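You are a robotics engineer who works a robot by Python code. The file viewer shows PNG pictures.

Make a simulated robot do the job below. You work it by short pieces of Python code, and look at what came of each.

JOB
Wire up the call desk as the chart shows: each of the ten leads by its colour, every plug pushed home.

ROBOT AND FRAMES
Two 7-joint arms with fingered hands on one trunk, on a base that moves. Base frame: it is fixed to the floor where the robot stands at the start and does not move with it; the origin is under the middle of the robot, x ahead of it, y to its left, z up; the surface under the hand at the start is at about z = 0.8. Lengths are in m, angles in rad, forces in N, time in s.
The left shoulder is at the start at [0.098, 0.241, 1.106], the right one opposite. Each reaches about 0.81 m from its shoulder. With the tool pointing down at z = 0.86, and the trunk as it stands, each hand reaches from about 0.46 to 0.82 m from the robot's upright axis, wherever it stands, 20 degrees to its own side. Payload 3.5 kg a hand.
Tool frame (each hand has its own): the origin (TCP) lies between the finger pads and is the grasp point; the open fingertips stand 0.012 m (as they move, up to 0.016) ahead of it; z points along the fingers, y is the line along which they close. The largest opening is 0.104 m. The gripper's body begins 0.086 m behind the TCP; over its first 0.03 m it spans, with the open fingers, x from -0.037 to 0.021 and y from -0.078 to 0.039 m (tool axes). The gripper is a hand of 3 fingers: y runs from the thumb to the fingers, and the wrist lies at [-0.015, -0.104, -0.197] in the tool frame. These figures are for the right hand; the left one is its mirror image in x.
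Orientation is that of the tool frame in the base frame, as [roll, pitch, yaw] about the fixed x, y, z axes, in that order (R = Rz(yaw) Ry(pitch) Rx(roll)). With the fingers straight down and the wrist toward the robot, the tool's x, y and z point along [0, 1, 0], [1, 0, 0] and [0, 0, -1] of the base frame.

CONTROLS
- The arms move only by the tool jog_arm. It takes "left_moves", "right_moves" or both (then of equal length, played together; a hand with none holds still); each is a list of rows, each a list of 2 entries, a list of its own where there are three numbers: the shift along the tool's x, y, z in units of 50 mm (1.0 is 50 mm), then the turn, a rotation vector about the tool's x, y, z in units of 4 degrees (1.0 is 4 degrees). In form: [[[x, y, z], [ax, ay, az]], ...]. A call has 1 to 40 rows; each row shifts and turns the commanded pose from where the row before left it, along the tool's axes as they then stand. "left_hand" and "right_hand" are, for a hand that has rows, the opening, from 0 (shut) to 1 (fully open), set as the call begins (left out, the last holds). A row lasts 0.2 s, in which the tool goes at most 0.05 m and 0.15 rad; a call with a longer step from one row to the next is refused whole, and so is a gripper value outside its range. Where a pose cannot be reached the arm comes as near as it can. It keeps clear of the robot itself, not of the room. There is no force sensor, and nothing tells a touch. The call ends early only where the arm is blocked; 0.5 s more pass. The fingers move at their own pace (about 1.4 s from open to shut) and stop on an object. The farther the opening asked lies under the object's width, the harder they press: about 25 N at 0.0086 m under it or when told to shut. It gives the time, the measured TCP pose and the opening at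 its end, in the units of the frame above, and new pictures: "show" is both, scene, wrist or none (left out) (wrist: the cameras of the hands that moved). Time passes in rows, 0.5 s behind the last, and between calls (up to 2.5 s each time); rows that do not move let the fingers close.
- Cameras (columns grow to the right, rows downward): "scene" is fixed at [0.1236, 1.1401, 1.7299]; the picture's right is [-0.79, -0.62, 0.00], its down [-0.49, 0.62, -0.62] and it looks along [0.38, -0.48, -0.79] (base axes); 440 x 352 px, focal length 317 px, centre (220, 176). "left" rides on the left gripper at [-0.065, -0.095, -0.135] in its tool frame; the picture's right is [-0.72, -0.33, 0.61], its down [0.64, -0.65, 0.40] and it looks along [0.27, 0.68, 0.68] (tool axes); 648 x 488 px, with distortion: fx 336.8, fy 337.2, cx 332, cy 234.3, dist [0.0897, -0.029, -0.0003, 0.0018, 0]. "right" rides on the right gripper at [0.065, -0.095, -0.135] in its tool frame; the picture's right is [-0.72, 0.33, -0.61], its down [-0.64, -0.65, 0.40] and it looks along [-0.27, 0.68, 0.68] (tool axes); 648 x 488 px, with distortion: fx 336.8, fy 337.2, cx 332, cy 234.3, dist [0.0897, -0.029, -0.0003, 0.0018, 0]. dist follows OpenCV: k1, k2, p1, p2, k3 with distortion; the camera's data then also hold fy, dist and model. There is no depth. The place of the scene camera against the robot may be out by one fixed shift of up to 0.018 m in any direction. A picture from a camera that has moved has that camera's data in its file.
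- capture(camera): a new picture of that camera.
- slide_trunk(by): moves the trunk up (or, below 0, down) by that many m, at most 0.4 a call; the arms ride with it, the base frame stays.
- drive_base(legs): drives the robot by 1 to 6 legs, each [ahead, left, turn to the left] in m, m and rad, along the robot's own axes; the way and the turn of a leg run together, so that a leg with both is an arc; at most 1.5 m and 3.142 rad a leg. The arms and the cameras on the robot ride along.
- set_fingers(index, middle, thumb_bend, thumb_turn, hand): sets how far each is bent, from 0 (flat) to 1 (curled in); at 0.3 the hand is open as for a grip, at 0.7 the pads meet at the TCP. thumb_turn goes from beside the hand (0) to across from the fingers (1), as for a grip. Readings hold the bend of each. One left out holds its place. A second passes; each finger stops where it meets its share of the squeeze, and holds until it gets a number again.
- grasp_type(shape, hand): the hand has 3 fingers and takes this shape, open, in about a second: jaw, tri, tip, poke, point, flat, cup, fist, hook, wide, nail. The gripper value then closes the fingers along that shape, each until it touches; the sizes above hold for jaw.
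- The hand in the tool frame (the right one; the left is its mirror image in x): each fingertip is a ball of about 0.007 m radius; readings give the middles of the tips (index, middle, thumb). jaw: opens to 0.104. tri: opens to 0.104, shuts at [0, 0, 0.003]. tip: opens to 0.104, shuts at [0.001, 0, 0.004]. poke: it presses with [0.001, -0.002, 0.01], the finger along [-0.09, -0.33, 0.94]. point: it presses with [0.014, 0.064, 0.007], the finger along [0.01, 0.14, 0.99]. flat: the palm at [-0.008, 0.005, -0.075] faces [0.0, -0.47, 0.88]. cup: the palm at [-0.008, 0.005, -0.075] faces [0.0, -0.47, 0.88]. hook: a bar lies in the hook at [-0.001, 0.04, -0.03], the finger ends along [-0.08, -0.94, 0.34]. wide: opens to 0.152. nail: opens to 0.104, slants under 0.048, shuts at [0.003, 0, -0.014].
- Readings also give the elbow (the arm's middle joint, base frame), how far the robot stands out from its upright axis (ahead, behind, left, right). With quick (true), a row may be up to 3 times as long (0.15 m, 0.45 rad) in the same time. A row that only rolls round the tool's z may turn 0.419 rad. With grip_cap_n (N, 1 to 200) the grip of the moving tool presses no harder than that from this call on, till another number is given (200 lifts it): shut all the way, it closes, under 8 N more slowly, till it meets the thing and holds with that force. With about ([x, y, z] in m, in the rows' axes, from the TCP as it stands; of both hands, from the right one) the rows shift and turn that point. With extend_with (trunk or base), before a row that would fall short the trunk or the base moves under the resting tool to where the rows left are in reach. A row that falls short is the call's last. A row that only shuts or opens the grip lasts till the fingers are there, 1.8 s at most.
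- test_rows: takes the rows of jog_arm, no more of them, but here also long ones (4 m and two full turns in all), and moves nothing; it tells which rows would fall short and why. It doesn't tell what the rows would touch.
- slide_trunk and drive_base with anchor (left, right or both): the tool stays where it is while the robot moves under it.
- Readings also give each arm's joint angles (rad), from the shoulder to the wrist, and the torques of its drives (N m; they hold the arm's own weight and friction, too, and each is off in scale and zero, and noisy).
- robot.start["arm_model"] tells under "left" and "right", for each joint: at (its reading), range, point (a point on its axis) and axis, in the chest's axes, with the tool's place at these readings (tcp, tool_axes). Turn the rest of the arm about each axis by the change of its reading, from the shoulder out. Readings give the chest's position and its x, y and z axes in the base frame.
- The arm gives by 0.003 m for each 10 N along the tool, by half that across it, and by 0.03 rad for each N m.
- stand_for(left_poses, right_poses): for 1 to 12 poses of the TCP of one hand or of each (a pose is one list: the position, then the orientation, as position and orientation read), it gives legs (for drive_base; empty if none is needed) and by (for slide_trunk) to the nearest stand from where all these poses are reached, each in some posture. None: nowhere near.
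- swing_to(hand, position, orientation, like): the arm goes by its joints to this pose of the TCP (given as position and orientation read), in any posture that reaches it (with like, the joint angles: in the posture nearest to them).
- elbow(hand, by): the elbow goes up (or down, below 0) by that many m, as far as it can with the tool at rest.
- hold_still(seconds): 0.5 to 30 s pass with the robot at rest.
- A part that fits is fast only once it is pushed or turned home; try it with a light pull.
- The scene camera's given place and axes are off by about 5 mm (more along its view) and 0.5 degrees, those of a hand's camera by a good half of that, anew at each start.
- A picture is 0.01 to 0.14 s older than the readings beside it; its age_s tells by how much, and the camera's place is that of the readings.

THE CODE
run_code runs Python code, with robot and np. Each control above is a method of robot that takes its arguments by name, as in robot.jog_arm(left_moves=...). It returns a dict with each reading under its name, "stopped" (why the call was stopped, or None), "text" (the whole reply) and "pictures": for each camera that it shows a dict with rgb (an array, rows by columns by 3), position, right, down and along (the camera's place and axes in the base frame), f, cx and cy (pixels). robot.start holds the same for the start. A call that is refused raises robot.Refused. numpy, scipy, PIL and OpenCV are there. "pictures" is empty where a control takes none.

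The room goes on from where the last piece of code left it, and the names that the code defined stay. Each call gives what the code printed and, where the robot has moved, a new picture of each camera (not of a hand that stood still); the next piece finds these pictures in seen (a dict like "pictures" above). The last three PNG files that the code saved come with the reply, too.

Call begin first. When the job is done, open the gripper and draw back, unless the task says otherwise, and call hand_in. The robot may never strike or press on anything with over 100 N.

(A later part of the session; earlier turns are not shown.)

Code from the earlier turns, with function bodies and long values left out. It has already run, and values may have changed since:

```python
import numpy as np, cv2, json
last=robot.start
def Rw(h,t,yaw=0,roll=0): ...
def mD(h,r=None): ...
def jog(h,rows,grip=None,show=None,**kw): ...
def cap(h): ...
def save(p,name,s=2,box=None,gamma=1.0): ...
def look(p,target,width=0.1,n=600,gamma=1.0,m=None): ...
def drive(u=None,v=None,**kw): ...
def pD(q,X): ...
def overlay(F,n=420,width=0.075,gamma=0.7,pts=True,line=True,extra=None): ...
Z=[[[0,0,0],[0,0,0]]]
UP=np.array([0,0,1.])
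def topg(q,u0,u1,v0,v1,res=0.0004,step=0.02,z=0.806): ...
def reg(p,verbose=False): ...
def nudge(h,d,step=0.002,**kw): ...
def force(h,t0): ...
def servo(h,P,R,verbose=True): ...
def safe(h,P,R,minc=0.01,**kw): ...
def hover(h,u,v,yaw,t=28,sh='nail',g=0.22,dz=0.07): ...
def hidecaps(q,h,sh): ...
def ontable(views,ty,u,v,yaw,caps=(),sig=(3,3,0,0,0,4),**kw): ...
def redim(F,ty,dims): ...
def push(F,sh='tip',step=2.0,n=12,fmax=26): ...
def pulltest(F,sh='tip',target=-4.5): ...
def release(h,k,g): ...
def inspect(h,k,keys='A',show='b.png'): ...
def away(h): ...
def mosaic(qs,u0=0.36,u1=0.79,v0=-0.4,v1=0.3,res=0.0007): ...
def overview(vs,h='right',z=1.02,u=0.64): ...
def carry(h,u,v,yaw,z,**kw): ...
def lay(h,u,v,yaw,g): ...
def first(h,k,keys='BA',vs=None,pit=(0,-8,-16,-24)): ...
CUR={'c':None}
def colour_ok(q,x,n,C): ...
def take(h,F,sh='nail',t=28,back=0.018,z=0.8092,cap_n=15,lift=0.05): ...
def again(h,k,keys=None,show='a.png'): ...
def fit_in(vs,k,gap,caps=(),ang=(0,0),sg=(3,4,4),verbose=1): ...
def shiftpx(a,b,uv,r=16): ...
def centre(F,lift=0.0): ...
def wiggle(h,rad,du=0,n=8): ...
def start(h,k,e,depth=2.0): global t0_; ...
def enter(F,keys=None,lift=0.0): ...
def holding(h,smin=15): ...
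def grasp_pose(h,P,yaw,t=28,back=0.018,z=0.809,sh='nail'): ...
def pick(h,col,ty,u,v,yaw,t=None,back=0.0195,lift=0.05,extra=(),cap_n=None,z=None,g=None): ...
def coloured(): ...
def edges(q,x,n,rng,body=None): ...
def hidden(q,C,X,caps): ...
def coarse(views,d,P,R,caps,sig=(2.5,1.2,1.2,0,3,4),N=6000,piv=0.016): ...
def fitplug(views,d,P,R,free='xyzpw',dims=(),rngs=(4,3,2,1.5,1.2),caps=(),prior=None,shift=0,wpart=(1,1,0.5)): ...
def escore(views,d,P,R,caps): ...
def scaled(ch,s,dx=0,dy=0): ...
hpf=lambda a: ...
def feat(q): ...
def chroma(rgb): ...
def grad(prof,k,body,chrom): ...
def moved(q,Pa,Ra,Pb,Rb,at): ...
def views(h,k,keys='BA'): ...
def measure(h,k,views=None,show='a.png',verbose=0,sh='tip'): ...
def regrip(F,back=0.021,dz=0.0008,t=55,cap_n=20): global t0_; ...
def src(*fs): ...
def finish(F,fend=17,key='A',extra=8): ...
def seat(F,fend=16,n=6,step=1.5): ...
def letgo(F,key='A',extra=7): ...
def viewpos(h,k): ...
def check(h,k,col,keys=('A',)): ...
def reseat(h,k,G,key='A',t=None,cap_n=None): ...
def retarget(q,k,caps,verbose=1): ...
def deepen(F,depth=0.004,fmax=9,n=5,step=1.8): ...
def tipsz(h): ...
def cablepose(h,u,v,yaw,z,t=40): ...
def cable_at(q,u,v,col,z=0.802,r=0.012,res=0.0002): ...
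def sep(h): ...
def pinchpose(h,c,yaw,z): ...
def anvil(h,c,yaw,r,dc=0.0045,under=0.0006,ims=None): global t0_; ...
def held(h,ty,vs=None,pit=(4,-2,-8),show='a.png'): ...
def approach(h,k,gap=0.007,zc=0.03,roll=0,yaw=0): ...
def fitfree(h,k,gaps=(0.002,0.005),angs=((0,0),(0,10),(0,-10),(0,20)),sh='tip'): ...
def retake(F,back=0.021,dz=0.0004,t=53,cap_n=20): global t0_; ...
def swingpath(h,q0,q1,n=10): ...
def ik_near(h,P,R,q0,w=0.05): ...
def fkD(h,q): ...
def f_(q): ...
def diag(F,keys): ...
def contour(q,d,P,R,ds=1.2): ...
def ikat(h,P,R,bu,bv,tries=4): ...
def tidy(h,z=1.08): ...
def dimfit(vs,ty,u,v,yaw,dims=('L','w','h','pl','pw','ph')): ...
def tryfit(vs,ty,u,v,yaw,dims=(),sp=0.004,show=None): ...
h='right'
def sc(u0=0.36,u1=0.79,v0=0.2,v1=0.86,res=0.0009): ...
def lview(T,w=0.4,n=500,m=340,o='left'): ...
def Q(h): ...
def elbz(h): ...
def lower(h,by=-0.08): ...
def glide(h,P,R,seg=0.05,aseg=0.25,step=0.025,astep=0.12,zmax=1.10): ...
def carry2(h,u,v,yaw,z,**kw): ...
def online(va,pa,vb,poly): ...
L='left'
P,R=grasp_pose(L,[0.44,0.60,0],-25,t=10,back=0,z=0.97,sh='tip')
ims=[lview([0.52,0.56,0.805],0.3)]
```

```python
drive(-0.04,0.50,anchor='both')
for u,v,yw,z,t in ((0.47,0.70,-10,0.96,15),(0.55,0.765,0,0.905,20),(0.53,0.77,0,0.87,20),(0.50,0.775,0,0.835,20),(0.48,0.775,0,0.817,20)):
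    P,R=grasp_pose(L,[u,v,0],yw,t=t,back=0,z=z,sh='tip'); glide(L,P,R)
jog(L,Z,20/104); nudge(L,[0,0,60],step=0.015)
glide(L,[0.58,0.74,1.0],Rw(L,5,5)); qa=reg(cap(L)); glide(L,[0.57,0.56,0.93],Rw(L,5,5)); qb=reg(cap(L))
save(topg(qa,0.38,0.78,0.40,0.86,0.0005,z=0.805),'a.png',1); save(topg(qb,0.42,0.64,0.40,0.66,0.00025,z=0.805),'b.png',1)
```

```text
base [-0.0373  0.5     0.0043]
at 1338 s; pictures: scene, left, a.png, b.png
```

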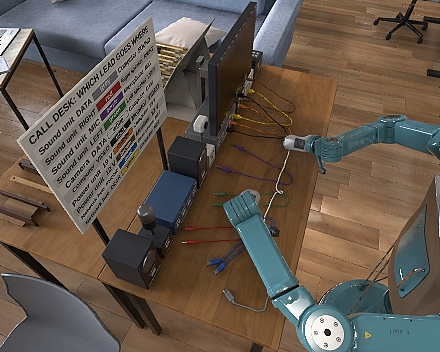

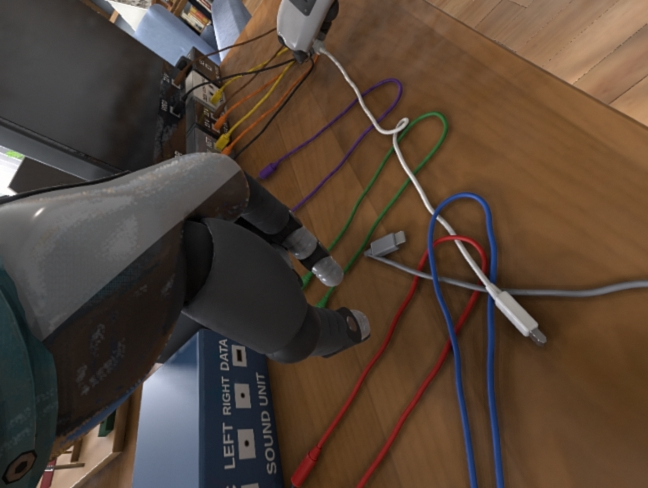

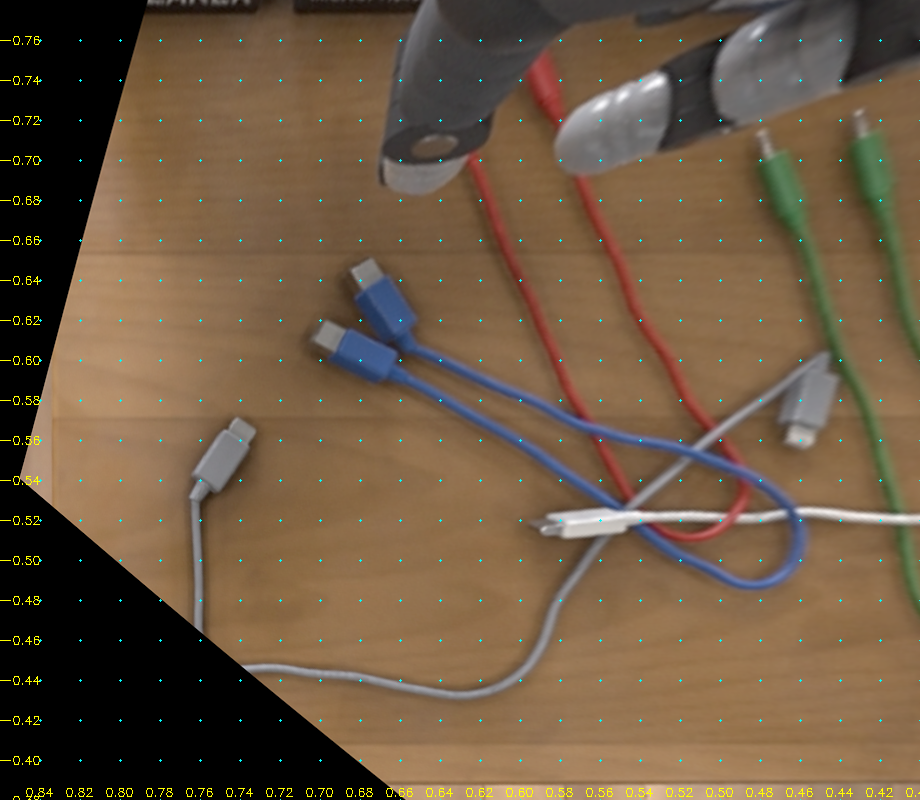

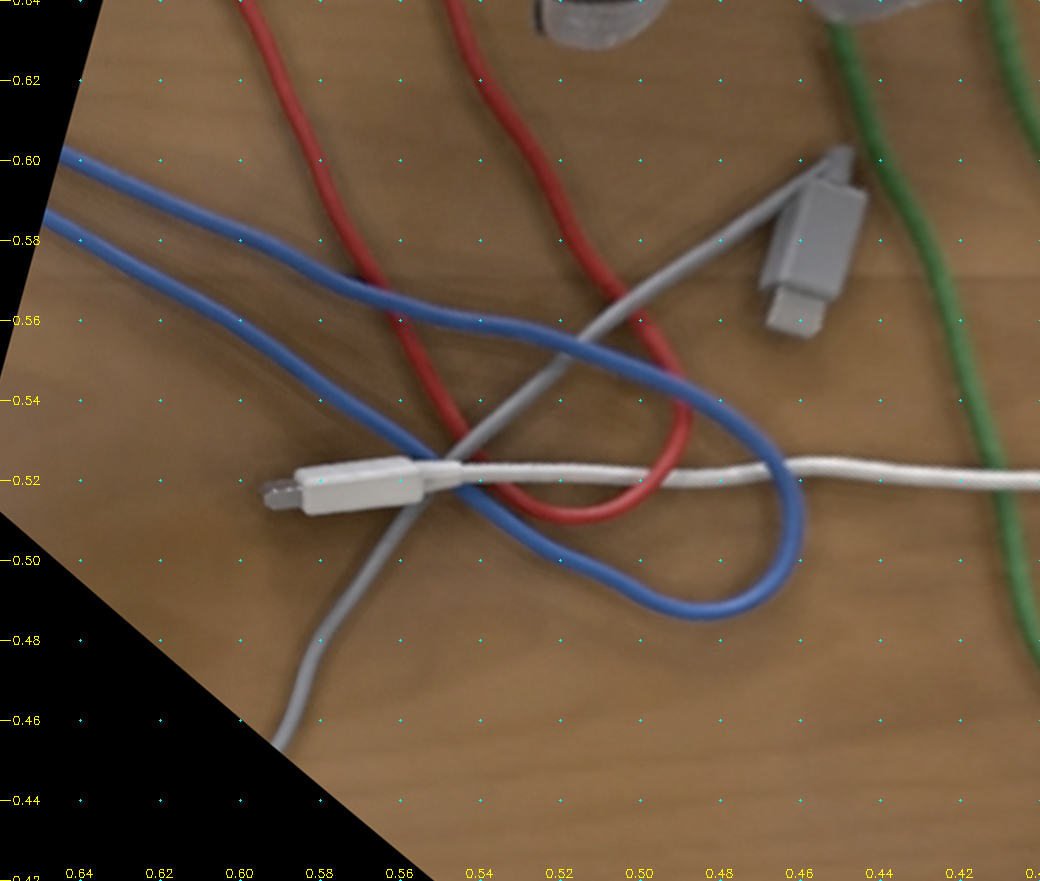

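```python
jog(L,Z,0.0,grip_cap_n=8)
P,R=grasp_pose(L,[0.5455,0.4935,0],-65,t=25,back=0,z=0.813,sh='tip'); glide(L,P+UP*0.04,R); servo(L,P+UP*0.012,R); servo(L,P+UP*0.008,R); tl=np.array(last[L+'_joint torques']); servo(L,P,R); nudge(L,[0,0,-1.5]); print(tipsz(L),force(L,tl))
ims=[look(reg(cap(L)),[0.53,0.51,0.805],0.12,450,0.7,340)['rgb']]
for u,v,yw,z in ((0.505,0.065,-82,0.85),(0.49,0.03,-85,0.85),(0.48,-0.01,-85,0.85)):
    carry2(h,u,v,yw,z); ims.append(look(reg(cap(L)),[0.53,0.50,0.805],0.14,450,0.7,340)['rgb'])
save(np.vstack([np.hstack(ims[:2]),np.hstack(ims[2:])]),'a.png',1)
```

```text
Traceback (most recent call last):
  File "code192", line 2, in <module>
    P,R=grasp_pose(L,[0.5455,0.4935,0],-65,t=25,back=0,z=0.813,sh='tip'); glide(L,P+UP*0.04,R); servo(L,P+UP*0.012,R); servo(L,P+UP*0.008,R); tl=np.array(last[L+'_joint torques']); servo(L,P,R); nudge(L,[0,0,-1.5]); print(tipsz(L),force(L,tl))
                                                                          ~~~~~^^^^^^^^^^^^^^^
  File "code181", line 9, in glide
    safe(h,p0+(P-p0)*s,R0@Rot.from_rotvec(rv*s).as_matrix(),step=step,astep=astep)
    ~~~~^^^^^^^^^^^^^^^^^^^^^^^^^^^^^^^^^^^^^^^^^^^^^^^^^^^^^^^^^^^^^^^^^^^^^^^^^^
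  File "code58", line 10, in safe
    kw.setdefault('quiet',True); return goto(h,P,R,**kw)
                                        ~~~~^^^^^^^^^^^^
  File "code6", line 8, in goto
    if 'every row is in reach' not in t['text']: raise RuntimeError('TEST: '+t['text'][:600])
                                                 ^^^^^^^^^^^^^^^^^^^^^^^^^^^^^^^^^^^^^^^^^^^^
RuntimeError: TEST: left hand would fall short: row 2 (row 2: the arm is stretched; short by 0.004 m and 0.052 rad; the last pose is in reach with the trunk moved by -0.15 m; with extend_with the robot looks for a place from which the rows are in reach)
left fingertips at the last pose, as now bent (base frame): [[0.362, 0.639, 0.852], [0.357, 0.658, 0.913], [0.37, 0.644, 0.853]]
at 1344 s; pictures: scene, left
```

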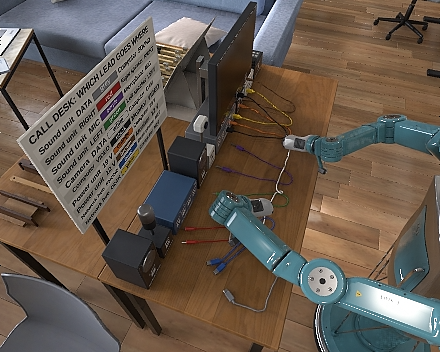

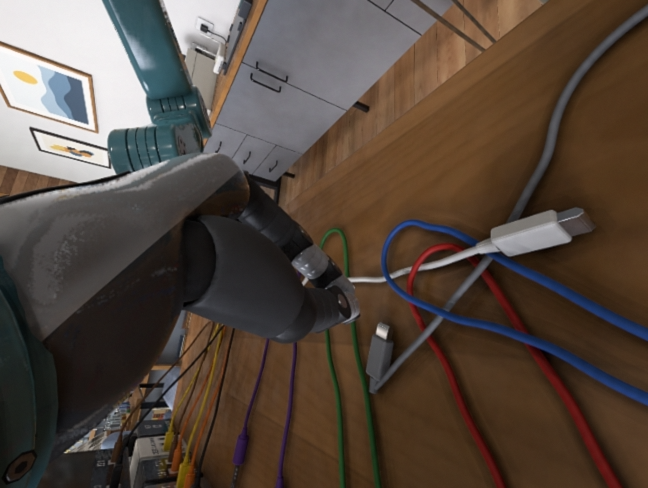

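```python
drive(0.0,0.42,anchor='both'); print(Q(L),Q(h))
glide(L,P+UP*0.04,R); servo(L,P+UP*0.012,R); servo(L,P+UP*0.008,R); tl=np.array(last[L+'_joint torques']); servo(L,P,R); nudge(L,[0,0,-1.5]); print(tipsz(L),force(L,tl))
ims=[look(reg(cap(L)),[0.53,0.51,0.805],0.12,450,0.7,340)['rgb']]
try:
    for u,v,yw,z in ((0.505,0.065,-80,0.85),(0.49,0.03,-80,0.85),(0.48,-0.01,-80,0.85)):
        carry2(h,u,v,yw,z); ims.append(look(reg(cap(L)),[0.53,0.50,0.805],0.14,450,0.7,340)['rgb'])
finally: save(np.hstack(ims) if len(ims)<4 else np.vstack([np.hstack(ims[:2]),np.hstack(ims[2:])]),'a.png',1)
```

```text
base [-0.0014  0.4218  0.0003]
[ 1.449  0.401 -1.115  1.101  1.958 -1.613 -1.953] [ 0.813  0.698 -0.951  2.168 -0.23  -1.84   0.305]
servo [ -0.   -0.2 -28.6]
servo [-0.5 -1.9 -2.7]
servo [ 0.9  0.8 -7.7]
[[0.5433 0.4916 0.8129]
 [0.5529 0.4943 0.8138]] [-0.   0.2 -4.8]
sep 26.5 [ 0.749  0.845 -0.874  2.257 -0.155 -1.773  0.325] elbow z 0.9331
sep 26.5 [ 0.665  0.986 -0.815  2.311 -0.11  -1.691  0.379] elbow z 0.9501
sep 25.2 [ 0.579  1.155 -0.744  2.328 -0.04  -1.574  0.452] elbow z 0.9867
at 1354 s; pictures: scene, right, left, a.png
```

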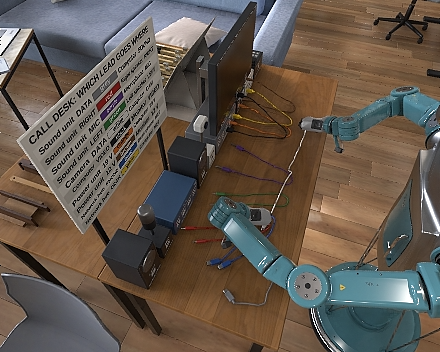

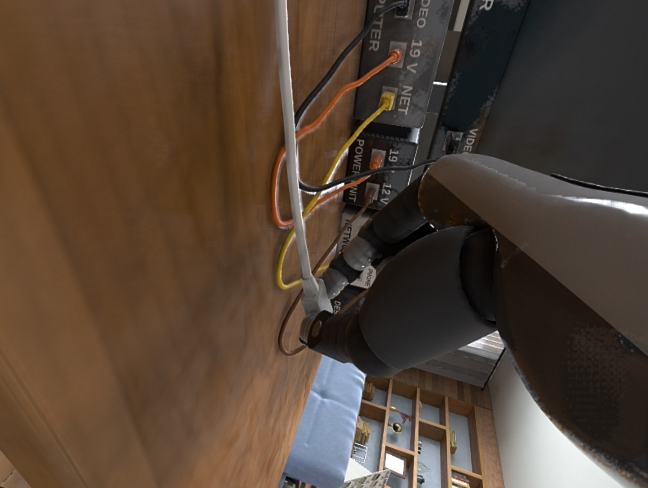

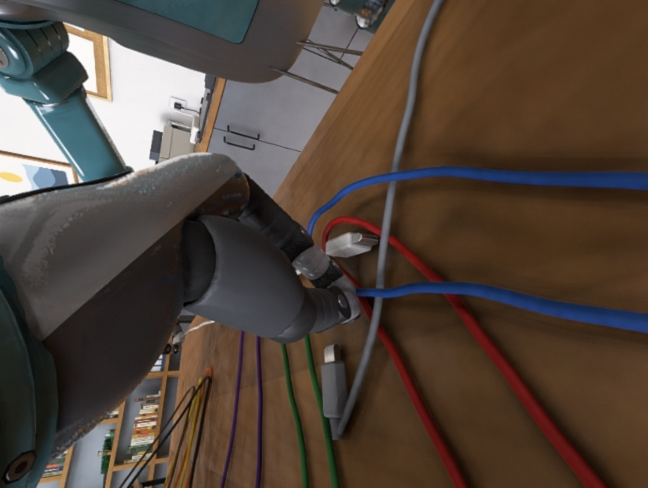

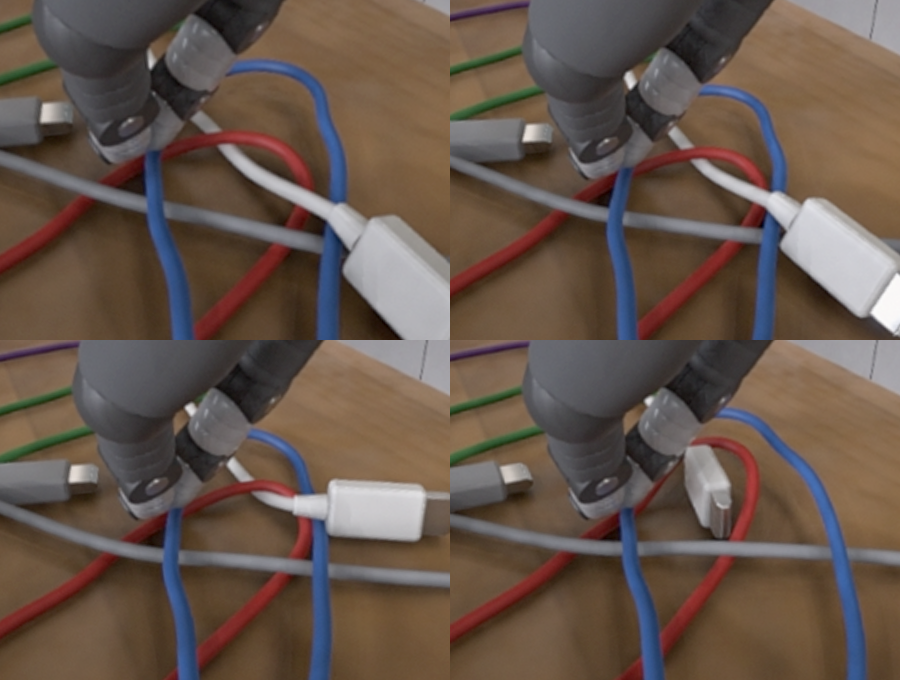

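```python
ims=[]
try:
    for u,v,yw,z in ((0.475,-0.03,-80,0.85),(0.47,-0.05,-80,0.85),(0.465,-0.075,-80,0.85),(0.46,-0.10,-80,0.85)):
        carry2(h,u,v,yw,z); ims.append(look(reg(cap(L)),[0.52,0.48,0.805],0.16,450,0.7,340)['rgb'])
        if not holding(h): break
finally: save(np.hstack(ims) if len(ims)<4 else np.vstack([np.hstack(ims[:2]),np.hstack(ims[2:])]),'a.png',1)
```

```text
sep 25.2 [ 0.536  1.237 -0.719  2.334 -0.014 -1.513  0.499] elbow z 1.0034
sep 28.5 [ 0.483  1.346 -0.695  2.327  0.009 -1.419  0.565] elbow z 1.0294
sep 28.5 [ 0.433  1.452 -0.688  2.304  0.021 -1.326  0.653] elbow z 1.0612
sep 28.5 [ 0.398  1.555 -0.695  2.279  0.028 -1.234  0.737] elbow z 1.0883
at 1358 s; pictures: scene, right, a.png
```

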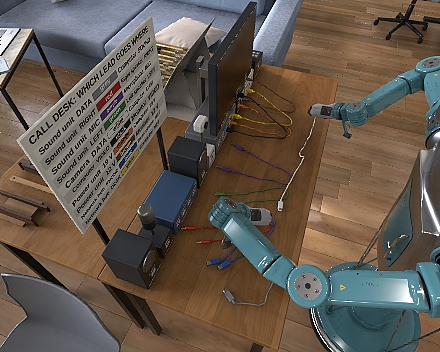

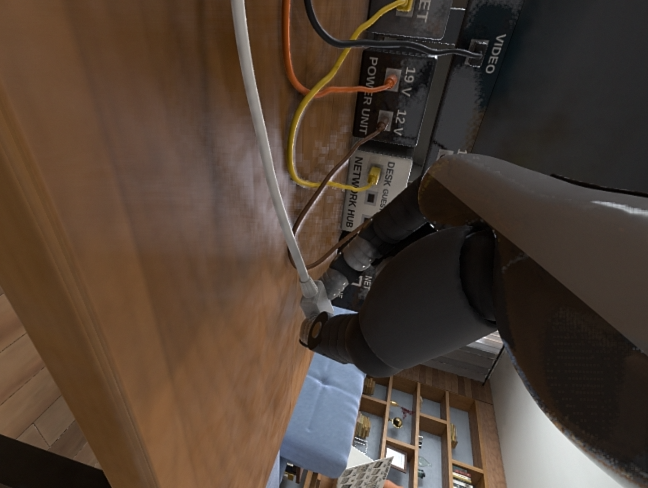

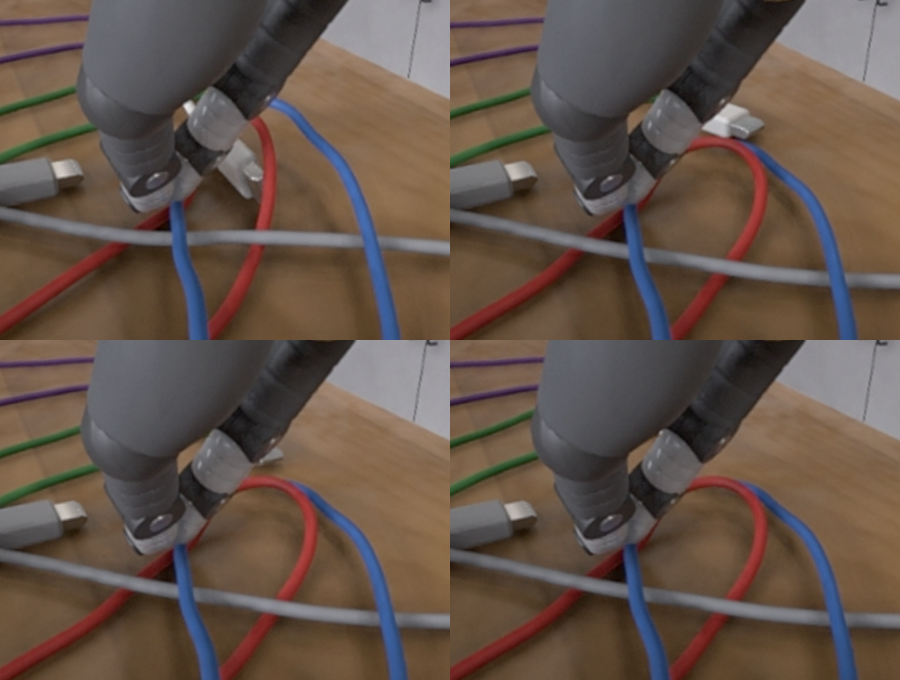

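```python
nudge(L,[0,0,40],step=0.012)
carry2(h,0.455,-0.14,-80,0.83); carry(h,0.455,-0.145,-80,0.811,step=0.006); jog(h,Z,28/104); nudge(h,[0,0,15],step=0.005); nudge(h,[0,0,60],step=0.015)
glide(L,[0.60,0.74,1.0],Rw(L,5,5)); qa=reg(cap(L))
glide(h,[0.58,0.10,1.02],Rw(h,12,-10)); qb=reg(cap(h)); glide(h,[0.58,0.33,1.02],Rw(h,12,-10)); qc=reg(cap(h)); glide(h,[0.60,0.50,1.0],Rw(h,12,-10)); qd=reg(cap(h))
save(mosaic([qa,qb,qc,qd],0.38,0.79,-0.05,0.86,0.0007),'a.png',1)
```

```text
sep 25.9 [ 0.342  1.635 -0.754  2.169 -0.051 -1.073  0.88 ] elbow z 1.1108
at 1394 s; pictures: scene, right, left, a.png
```

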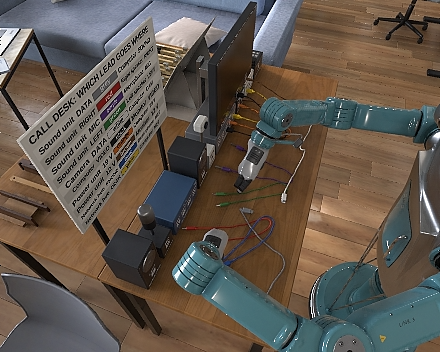

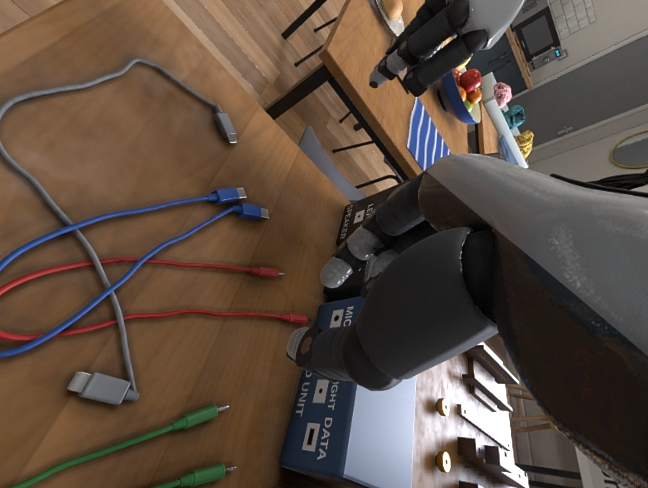

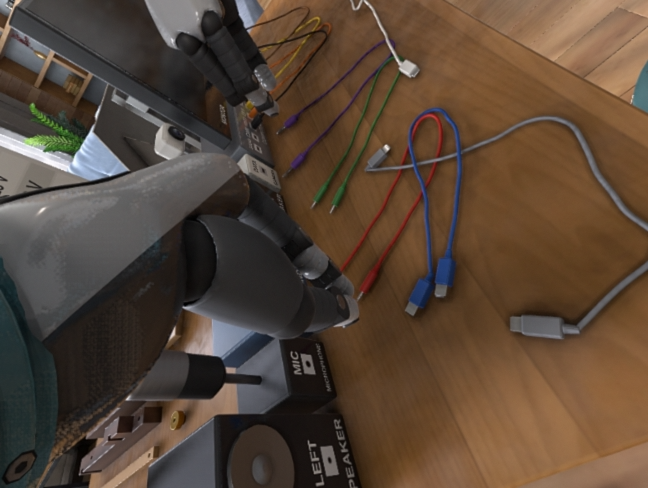

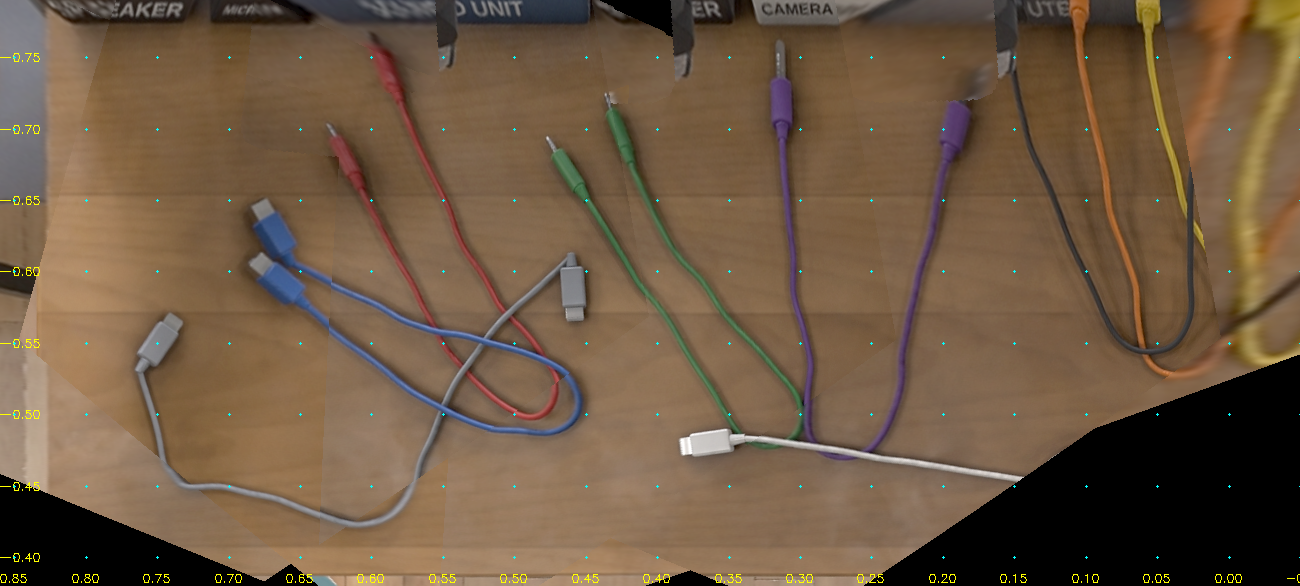

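```python
glide(L,[0.56,0.85,1.05],Rw(L,30,0)); drive(0.05,0.58); CUR['c']='blue'
glide(h,*grasp_pose(h,[0.641,0.675,0],32,t=40,z=0.875,sh='tip')); jog(h,Z,19/104); q=reg(cap(h)); print(q['n'],Q(h))
F=ontable([q],'rj',0.641,0.675,32,caps=hidecaps(q,h,'tip')); F2=ontable([q],'rj',0.605,0.673,52,caps=hidecaps(q,h,'tip'))
save(np.hstack([overlay(F,400,pts=False)[50:-50],overlay(F2,400,pts=False)[50:-50]]),'c.png',1)
```

```text
base [ 0.0468  0.5784 -0.0017]
4 [ 1.267  0.199 -1.     1.386  1.459 -1.037 -1.496]
rj [0.6357 0.6771 0.8061] [30.  0.  0.] [0.05 0.06 0.18] 0.29
rj [0.6053 0.6718 0.8061] [61.9  0.   0. ] [0.11 0.12 0.37] 0.14
at 1406 s; pictures: scene, right, left, c.png
```

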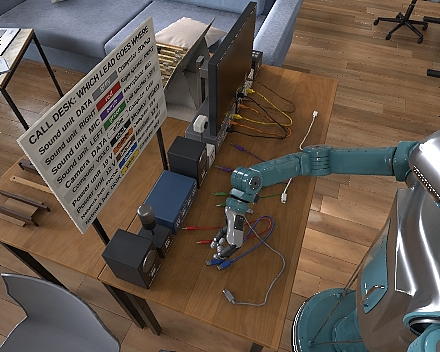

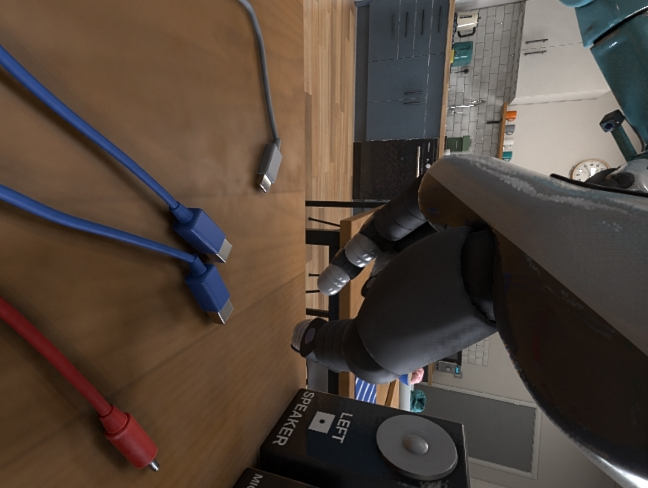

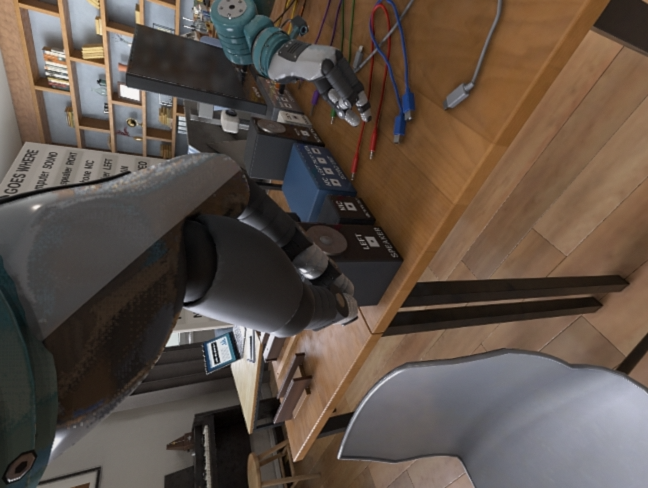

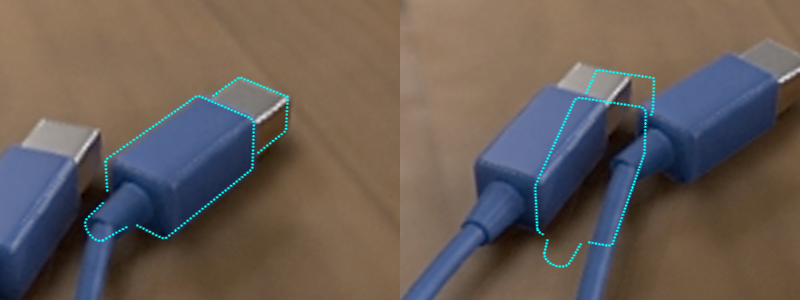

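```python
F=tryfit([q],'rj',0.636,0.677,31,sp=0.002); F2=tryfit([q],'rj',0.600,0.679,50,sp=0.003)
save(np.hstack([overlay(F,400,pts=False)[50:-50],overlay(F2,400,pts=False)[50:-50]]),'c.png',1)
for back in (0.008,0.012,0.016):
    c=F['P']-F['R'][:,0]*back+F['R'][:,1]*0.016; print(back,(F2['R'].T@(c-F2['P'])*1000).round(1))
```

```text
27 {} [0.6357 0.6772 0.8061] [29.9  0.   0. ] 0.25
7 {} [0.5995 0.6758 0.8061] [49.4  0.   0. ] 0.21
0.008 [22.4 -8.8  0. ]
0.012 [18.6 -7.5  0. ]
0.016 [14.8 -6.2  0. ]
at 1406 s; pictures: c.png
```

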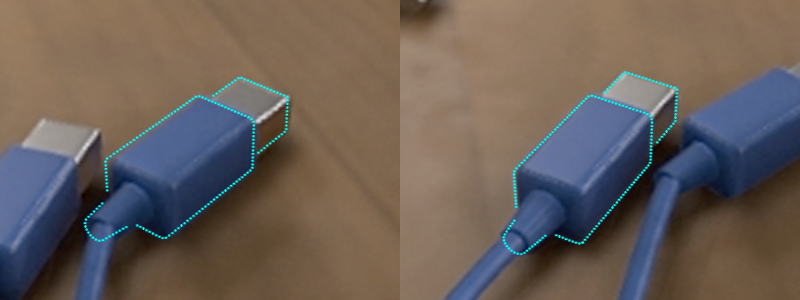

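```python
take(h,F,sh='tip',t=35,back=0.008,z=0.808,cap_n=20,lift=0.05)
carry2(h,0.68,0.56,10,0.90); carry2(h,0.68,0.42,0,0.93)
drive(0.05,0.45,anchor='right'); tidy(L,1.02)
glide(L,*grasp_pose(L,[0.5995,0.676,0],45,t=35,z=0.875,sh='tip')); jog(L,Z,25/104); q=reg(cap(L)); print(q['n'],Q(L))
save(topg(q,0.52,0.70,0.58,0.78,0.0003,z=0.812),'a.png',1)
```

```text
tips z [0.8092 0.8119]
sep closed 23.3 lifted 24.4 [  0.9  10.9   4.3  -0.2 -13.5   3.3]
sep 22.9 [ 1.306  0.426 -0.965  1.531  1.332 -1.023 -1.103] elbow z 0.986
sep 22.9 [ 1.253  0.747 -0.817  1.696  1.417 -1.072 -1.073] elbow z 1.0001
base [0.0475 0.4476 0.0003]
left q [1.299, 0.82, -0.009, 1.297, 1.431, -1.974, -1.517] elbow [0.343  0.9087 1.0301]
12 [ 0.623  0.539 -0.4    2.293  0.354 -1.525 -0.295]
at 1433 s; pictures: scene, right, left, a.png
```

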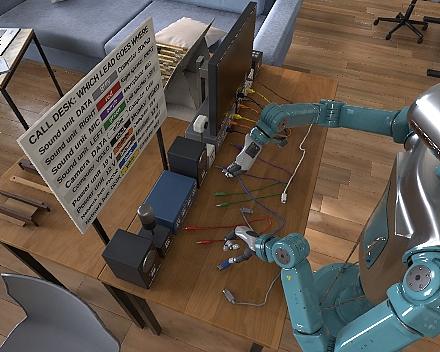

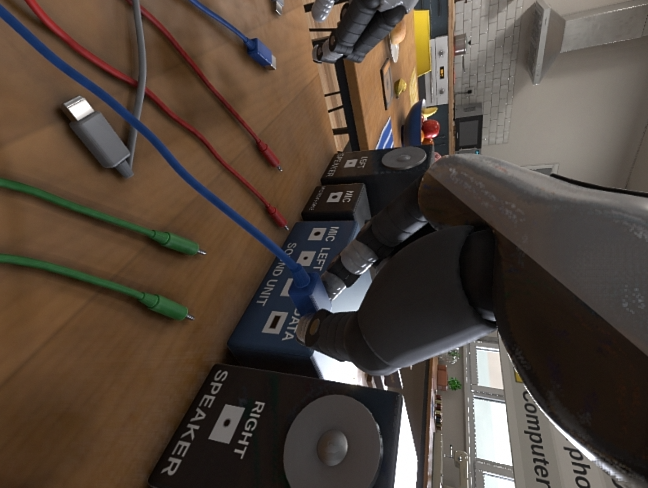

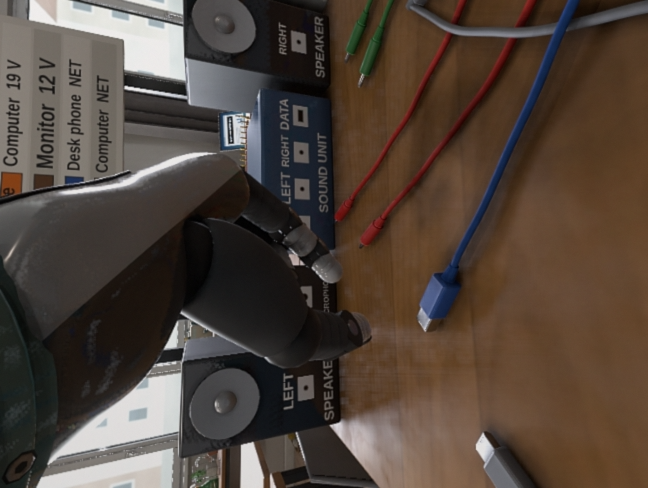

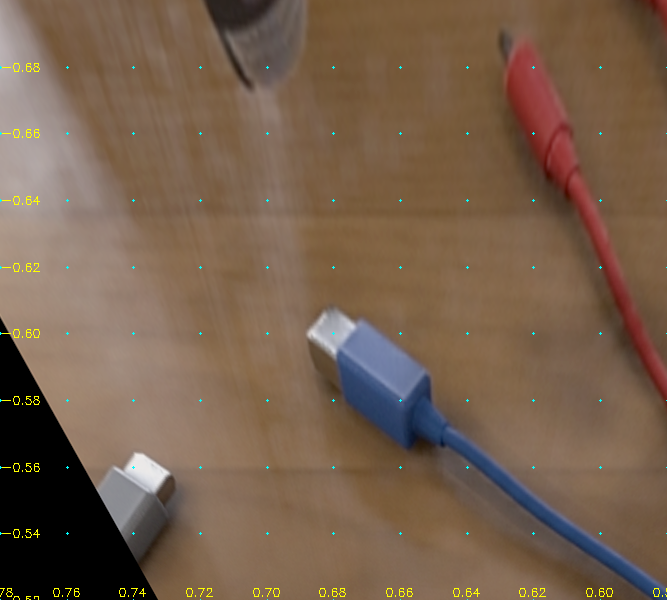

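```python
F=ontable([q],'rj',0.5995,0.676,49,caps=hidecaps(q,L,'tip')); save(overlay(F,400,pts=False)[50:-50],'c.png',1); assert F['med']<0.33 and np.linalg.norm(F['P'][:2]-[0.5995,0.676])<0.005
take(L,F,sh='tip',t=42,back=0.017,z=0.8078,cap_n=20,lift=0.05)
carry2(L,0.62,0.64,10,0.98); carry2(h,0.63,0.36,0,1.05); carry2(L,0.63,0.62,0,1.12); carry2(h,0.63,0.34,0,1.12)
```

```text
rj [0.5997 0.6754 0.8061] [52.7  0.   0. ] [0.08 0.05 0.23] 0.35
Traceback (most recent call last):
  File "code199", line 1, in <module>
    F=ontable([q],'rj',0.5995,0.676,49,caps=hidecaps(q,L,'tip')); save(overlay(F,400,pts=False)[50:-50],'c.png',1); assert F['med']<0.33 and np.linalg.norm(F['P'][:2]-[0.5995,0.676])<0.005
                                                                                                                           ^^^^^^^^^^^^^^^^^^^^^^^^^^^^^^^^^^^^^^^^^^^^^^^^^^^^^^^^^^^^^^^^^
AssertionError
at 1433 s; pictures: c.png
```

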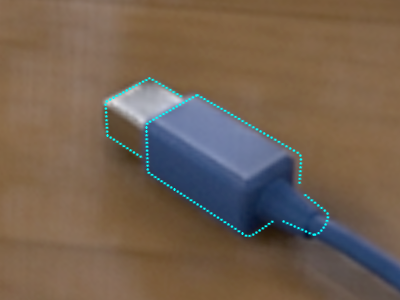

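```python
F['yaw']=51; take(L,F,sh='tip',t=42,back=0.017,z=0.8078,cap_n=20,lift=0.05)
carry2(L,0.62,0.64,10,0.98); carry2(h,0.63,0.36,0,1.05); carry2(L,0.63,0.62,0,1.12); carry2(h,0.63,0.34,0,1.12)
```

```text
tips z [0.8079 0.8094]
sep closed 22.6 lifted 24.5 [ -0.7  10.    4.2  -0.4 -14.4   2.6]
sep 23.8 [ 0.908  0.677 -0.291  2.175  1.07  -1.415 -0.808] elbow z 0.9374
sep 23.6 [ 1.506  0.614 -0.801  1.873  1.365 -1.309 -0.668] elbow z 1.0543
sep 23.8 [ 1.405  0.569 -0.323  1.89   1.349 -1.656 -0.857] elbow z 1.033
sep 23.6 [ 1.663  0.595 -0.742  1.756  1.473 -1.429 -0.705] elbow z 1.0906
at 1450 s; pictures: scene, right, left
```

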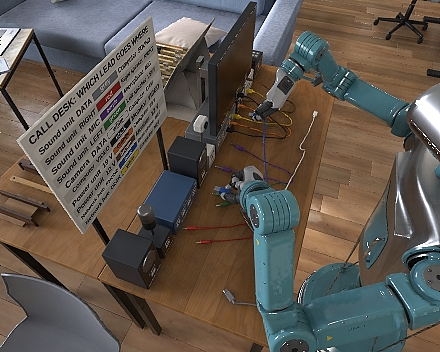

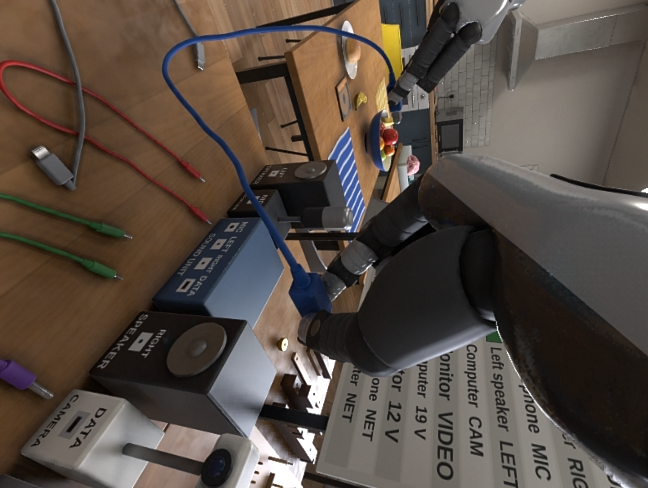

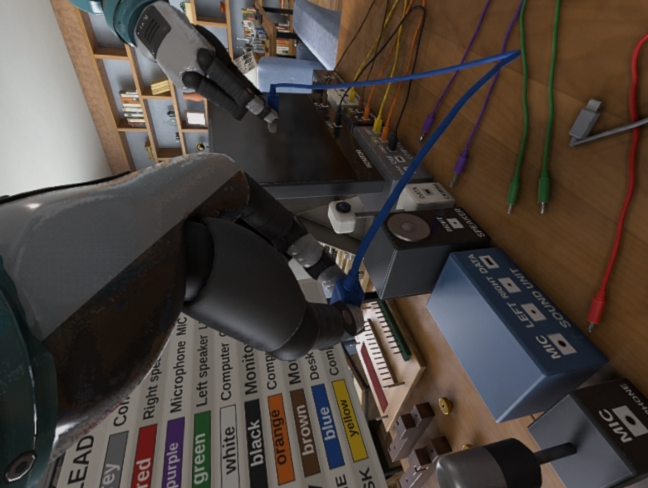

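```python
drive(0.0,-0.23); print(mD(h)[0],mD(L)[0],sep(h),sep(L))
carry2(L,0.58,-0.14,0,1.10); carry2(h,0.58,-0.33,0,1.10)
carry2(h,0.585,-0.33,0,1.0); carry2(L,0.585,-0.15,0,1.0)
carry2(h,0.64,-0.33,0,0.90); carry2(L,0.63,-0.15,0,0.94)
carry2(h,0.68,-0.325,0,0.83)
```

```text
base [-0.0007 -0.2246 -0.0097]
[ 0.5706 -0.3382  1.1217] [ 0.5618 -0.0568  1.1235] 23.889118861942144 23.79768896342668
sep 24.1 [ 1.414  0.421 -0.49   1.943  1.168 -1.59  -0.709] elbow z 1.0263
sep 23.9 [ 1.62   0.593 -0.754  1.789  1.447 -1.4   -0.693] elbow z 1.0806
sep 23.9 [ 1.377  0.66  -0.799  1.89   1.33  -1.232 -0.757] elbow z 1.022
sep 24.1 [ 1.148  0.469 -0.555  2.035  1.037 -1.405 -0.778] elbow z 0.9583
sep 23.1 [ 1.227  0.588 -0.86   1.641  1.271 -1.04  -1.007] elbow z 0.9801
sep 24.2 [ 1.054  0.442 -0.583  1.852  0.979 -1.243 -0.963] elbow z 0.9351
sep 25.2 [ 1.173  0.468 -0.888  1.356  1.292 -0.916 -1.241] elbow z 0.9587
at 1471 s; pictures: scene, right, left
```

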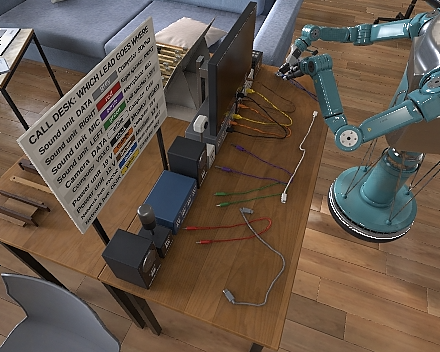

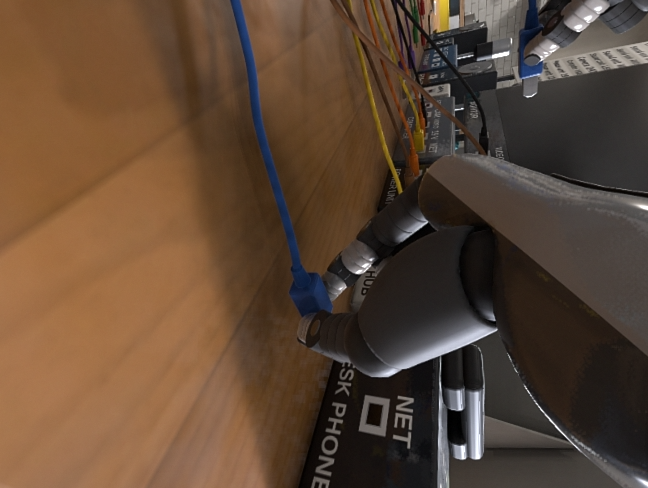

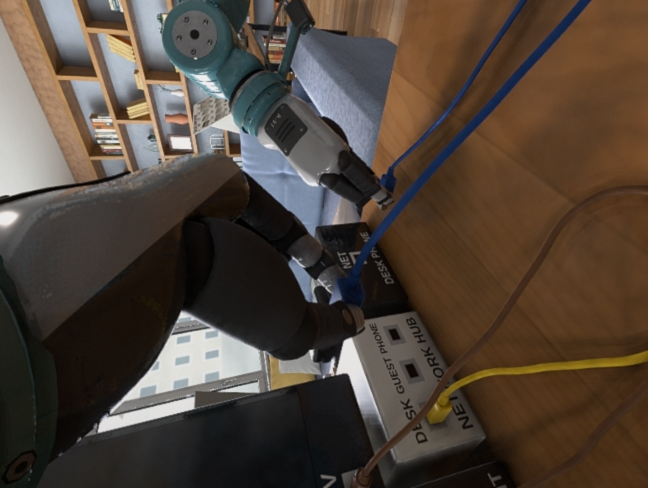

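```python
carry(h,0.685,-0.325,0,0.8105,step=0.006); jog(h,Z,26/104); nudge(h,[0,0,15],step=0.005); nudge(h,[0,-70,90],step=0.02)
carry2(L,0.66,-0.23,0,0.88); carry2(L,0.675,-0.235,0,0.83); carry(L,0.675,-0.235,0,0.8105,step=0.006); jog(L,Z,26/104); nudge(L,[0,0,15],step=0.005); nudge(L,[0,0,90],step=0.02)
glide(L,[0.62,0.0,1.06],Rw(L,55,-15)); drive(0.085,-0.183); tidy(L); glide(h,[0.66,-0.33,0.98],Rw(h,12,-10)); tidy(h,1.04); q=reg(cap(h)); save(topg(q,0.44,0.79,-0.42,-0.05,0.0005),'a.png',1)
```

```text
sep 24.1 [ 1.061  0.232 -0.724  1.592  0.82  -1.086 -1.   ] elbow z 0.92
sep 23.7 [ 1.012  0.202 -0.752  1.452  0.815 -0.942 -1.091] elbow z 0.9084
base [ 0.0859 -0.1832 -0.0047]
left q [1.536, 1.042, -0.951, 1.691, 1.925, -0.969, -1.625] elbow [0.3568 0.3084 1.0772]
right q [1.463, 0.649, -0.831, 1.634, 1.503, -1.456, -0.606] elbow [ 0.4281 -0.5896  1.0396]
at 1498 s; pictures: scene, right, left, a.png
```

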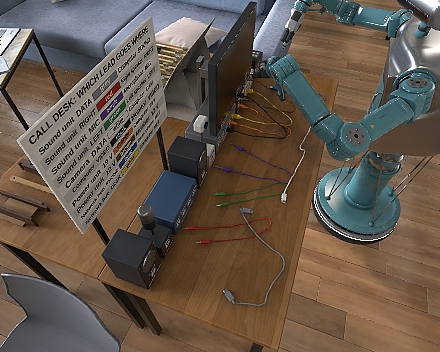

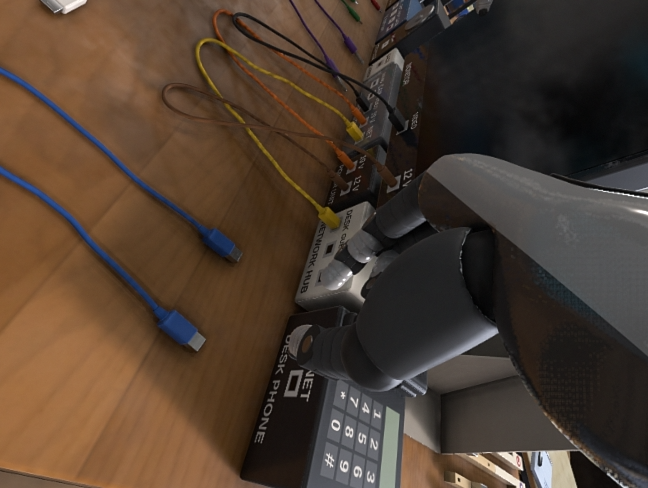

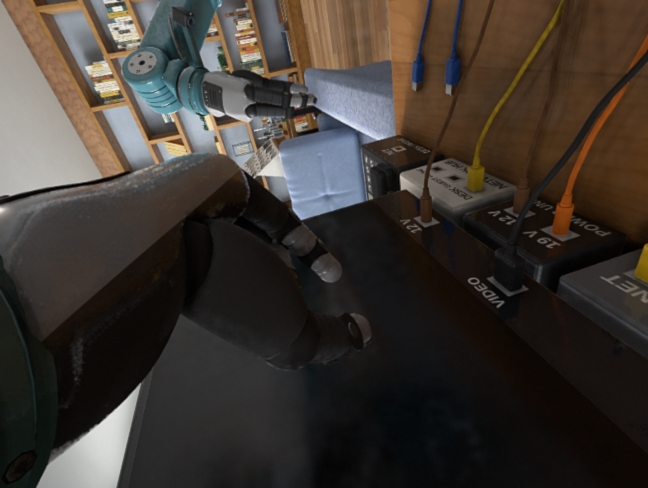

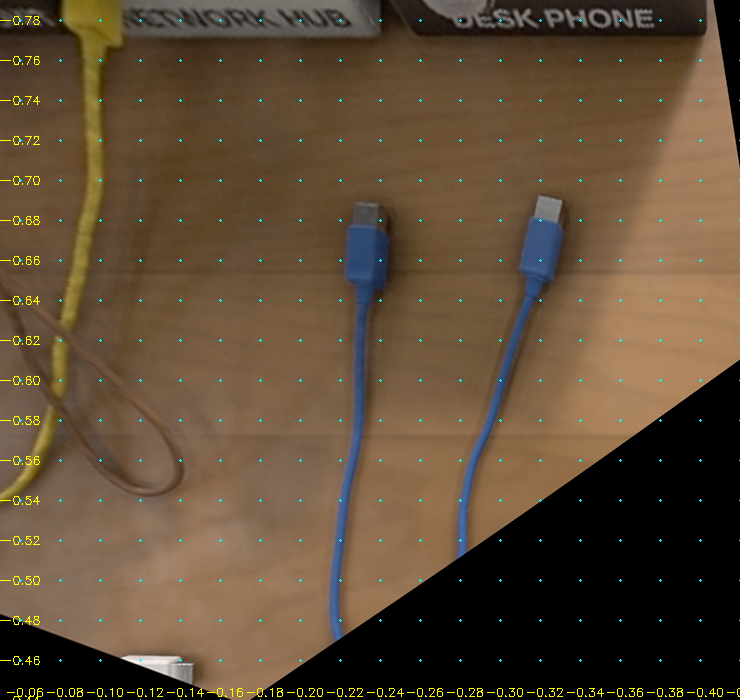

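```python
k='H_PHONE'; CUR['c']='blue'
q2=hover(h,0.675,-0.234,0,t=40,sh='tip',g=25/104,dz=0.065)
F=ontable([q2],'rj',0.675,-0.234,0,caps=hidecaps(q2,h,'tip')); ims=[overlay(F,400,0.06)[50:-50]]
CUR['c']='none'; F2=ontable([q2],'rj',0.675,-0.234,0,caps=hidecaps(q2,h,'tip')); ims.append(overlay(F2,400,0.06)[50:-50]); CUR['c']='blue'
save(np.hstack(ims),'c.png',1); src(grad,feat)
x=pD(q2,F['P']+[-0.012,0,0.004]).astype(int); print(q2['rgb'][x[1]-1:x[1]+2,x[0]-1:x[0]+2].reshape(-1,3).mean(0))
```

```text
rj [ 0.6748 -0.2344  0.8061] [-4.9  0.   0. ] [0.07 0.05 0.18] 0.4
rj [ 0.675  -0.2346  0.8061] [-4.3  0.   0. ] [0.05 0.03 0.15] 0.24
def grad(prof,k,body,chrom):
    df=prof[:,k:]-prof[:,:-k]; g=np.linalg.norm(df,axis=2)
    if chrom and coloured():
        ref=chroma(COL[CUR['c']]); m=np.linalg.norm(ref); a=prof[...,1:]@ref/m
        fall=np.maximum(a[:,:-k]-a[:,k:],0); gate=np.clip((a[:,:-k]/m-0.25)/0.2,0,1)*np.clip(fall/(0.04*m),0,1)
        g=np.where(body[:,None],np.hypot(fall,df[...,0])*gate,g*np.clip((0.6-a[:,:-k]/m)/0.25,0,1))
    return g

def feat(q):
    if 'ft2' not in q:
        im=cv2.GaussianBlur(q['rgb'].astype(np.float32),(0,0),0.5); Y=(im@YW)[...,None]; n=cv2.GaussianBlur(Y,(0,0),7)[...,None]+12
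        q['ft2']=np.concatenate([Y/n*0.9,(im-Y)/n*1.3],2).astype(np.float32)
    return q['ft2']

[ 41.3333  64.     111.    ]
at 1501 s; pictures: scene, right, c.png
```

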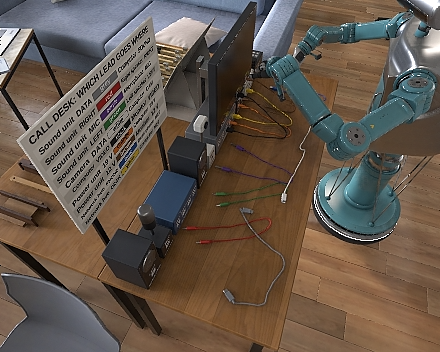

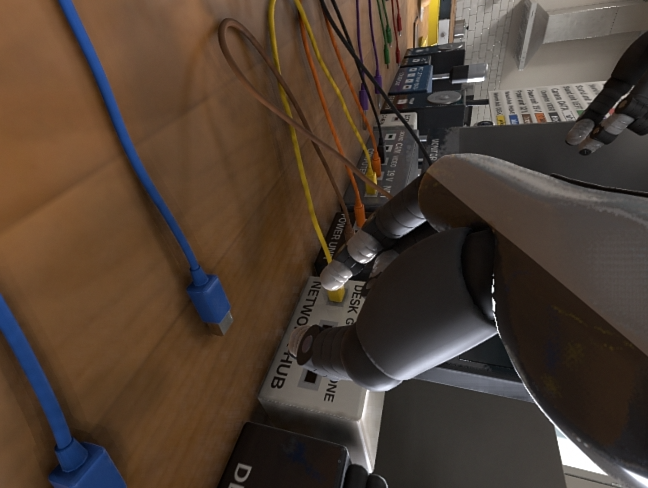

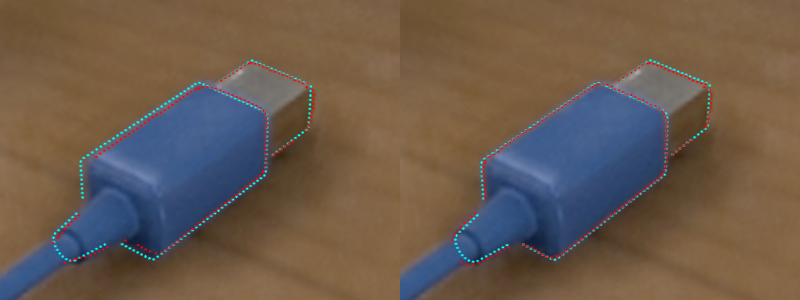

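```python
take(h,F2,sh='tip',t=48,back=0.0195,z=0.8076,cap_n=15,lift=0.035); approach(h,k,zc=0.0); jog(h,Z,0.0,grip_cap_n=200)
F=first(h,k,['B','A2'],pit=(4,-2,-8)); print(Q(h))
```

```text
tips z [0.8075 0.8094]
sep closed 22.3 lifted 21.9 [  1.5   8.3   4.3   0.1 -13.4   2.1]
hand shift between views [ 0.16 -0.38 -0.26]
scores [(30, 0), (32, 0), (28, 0)]
tip [ 0.7674 -0.213   0.8402] ypr [ 0.6 -1.9 -1.2] sd [0.14 0.14 0.11 0.55 0.26 0.3 ] pinch in plug [-20.   -1.6   2.3] med 0.19
==> tip - socket (mm) [-6.93 -0.21  0.6 ] n [5, 8, 5]
[ 1.154  0.476 -1.079  1.613  0.857 -0.686 -0.857]
at 1514 s; pictures: scene, right, left, a.png
```

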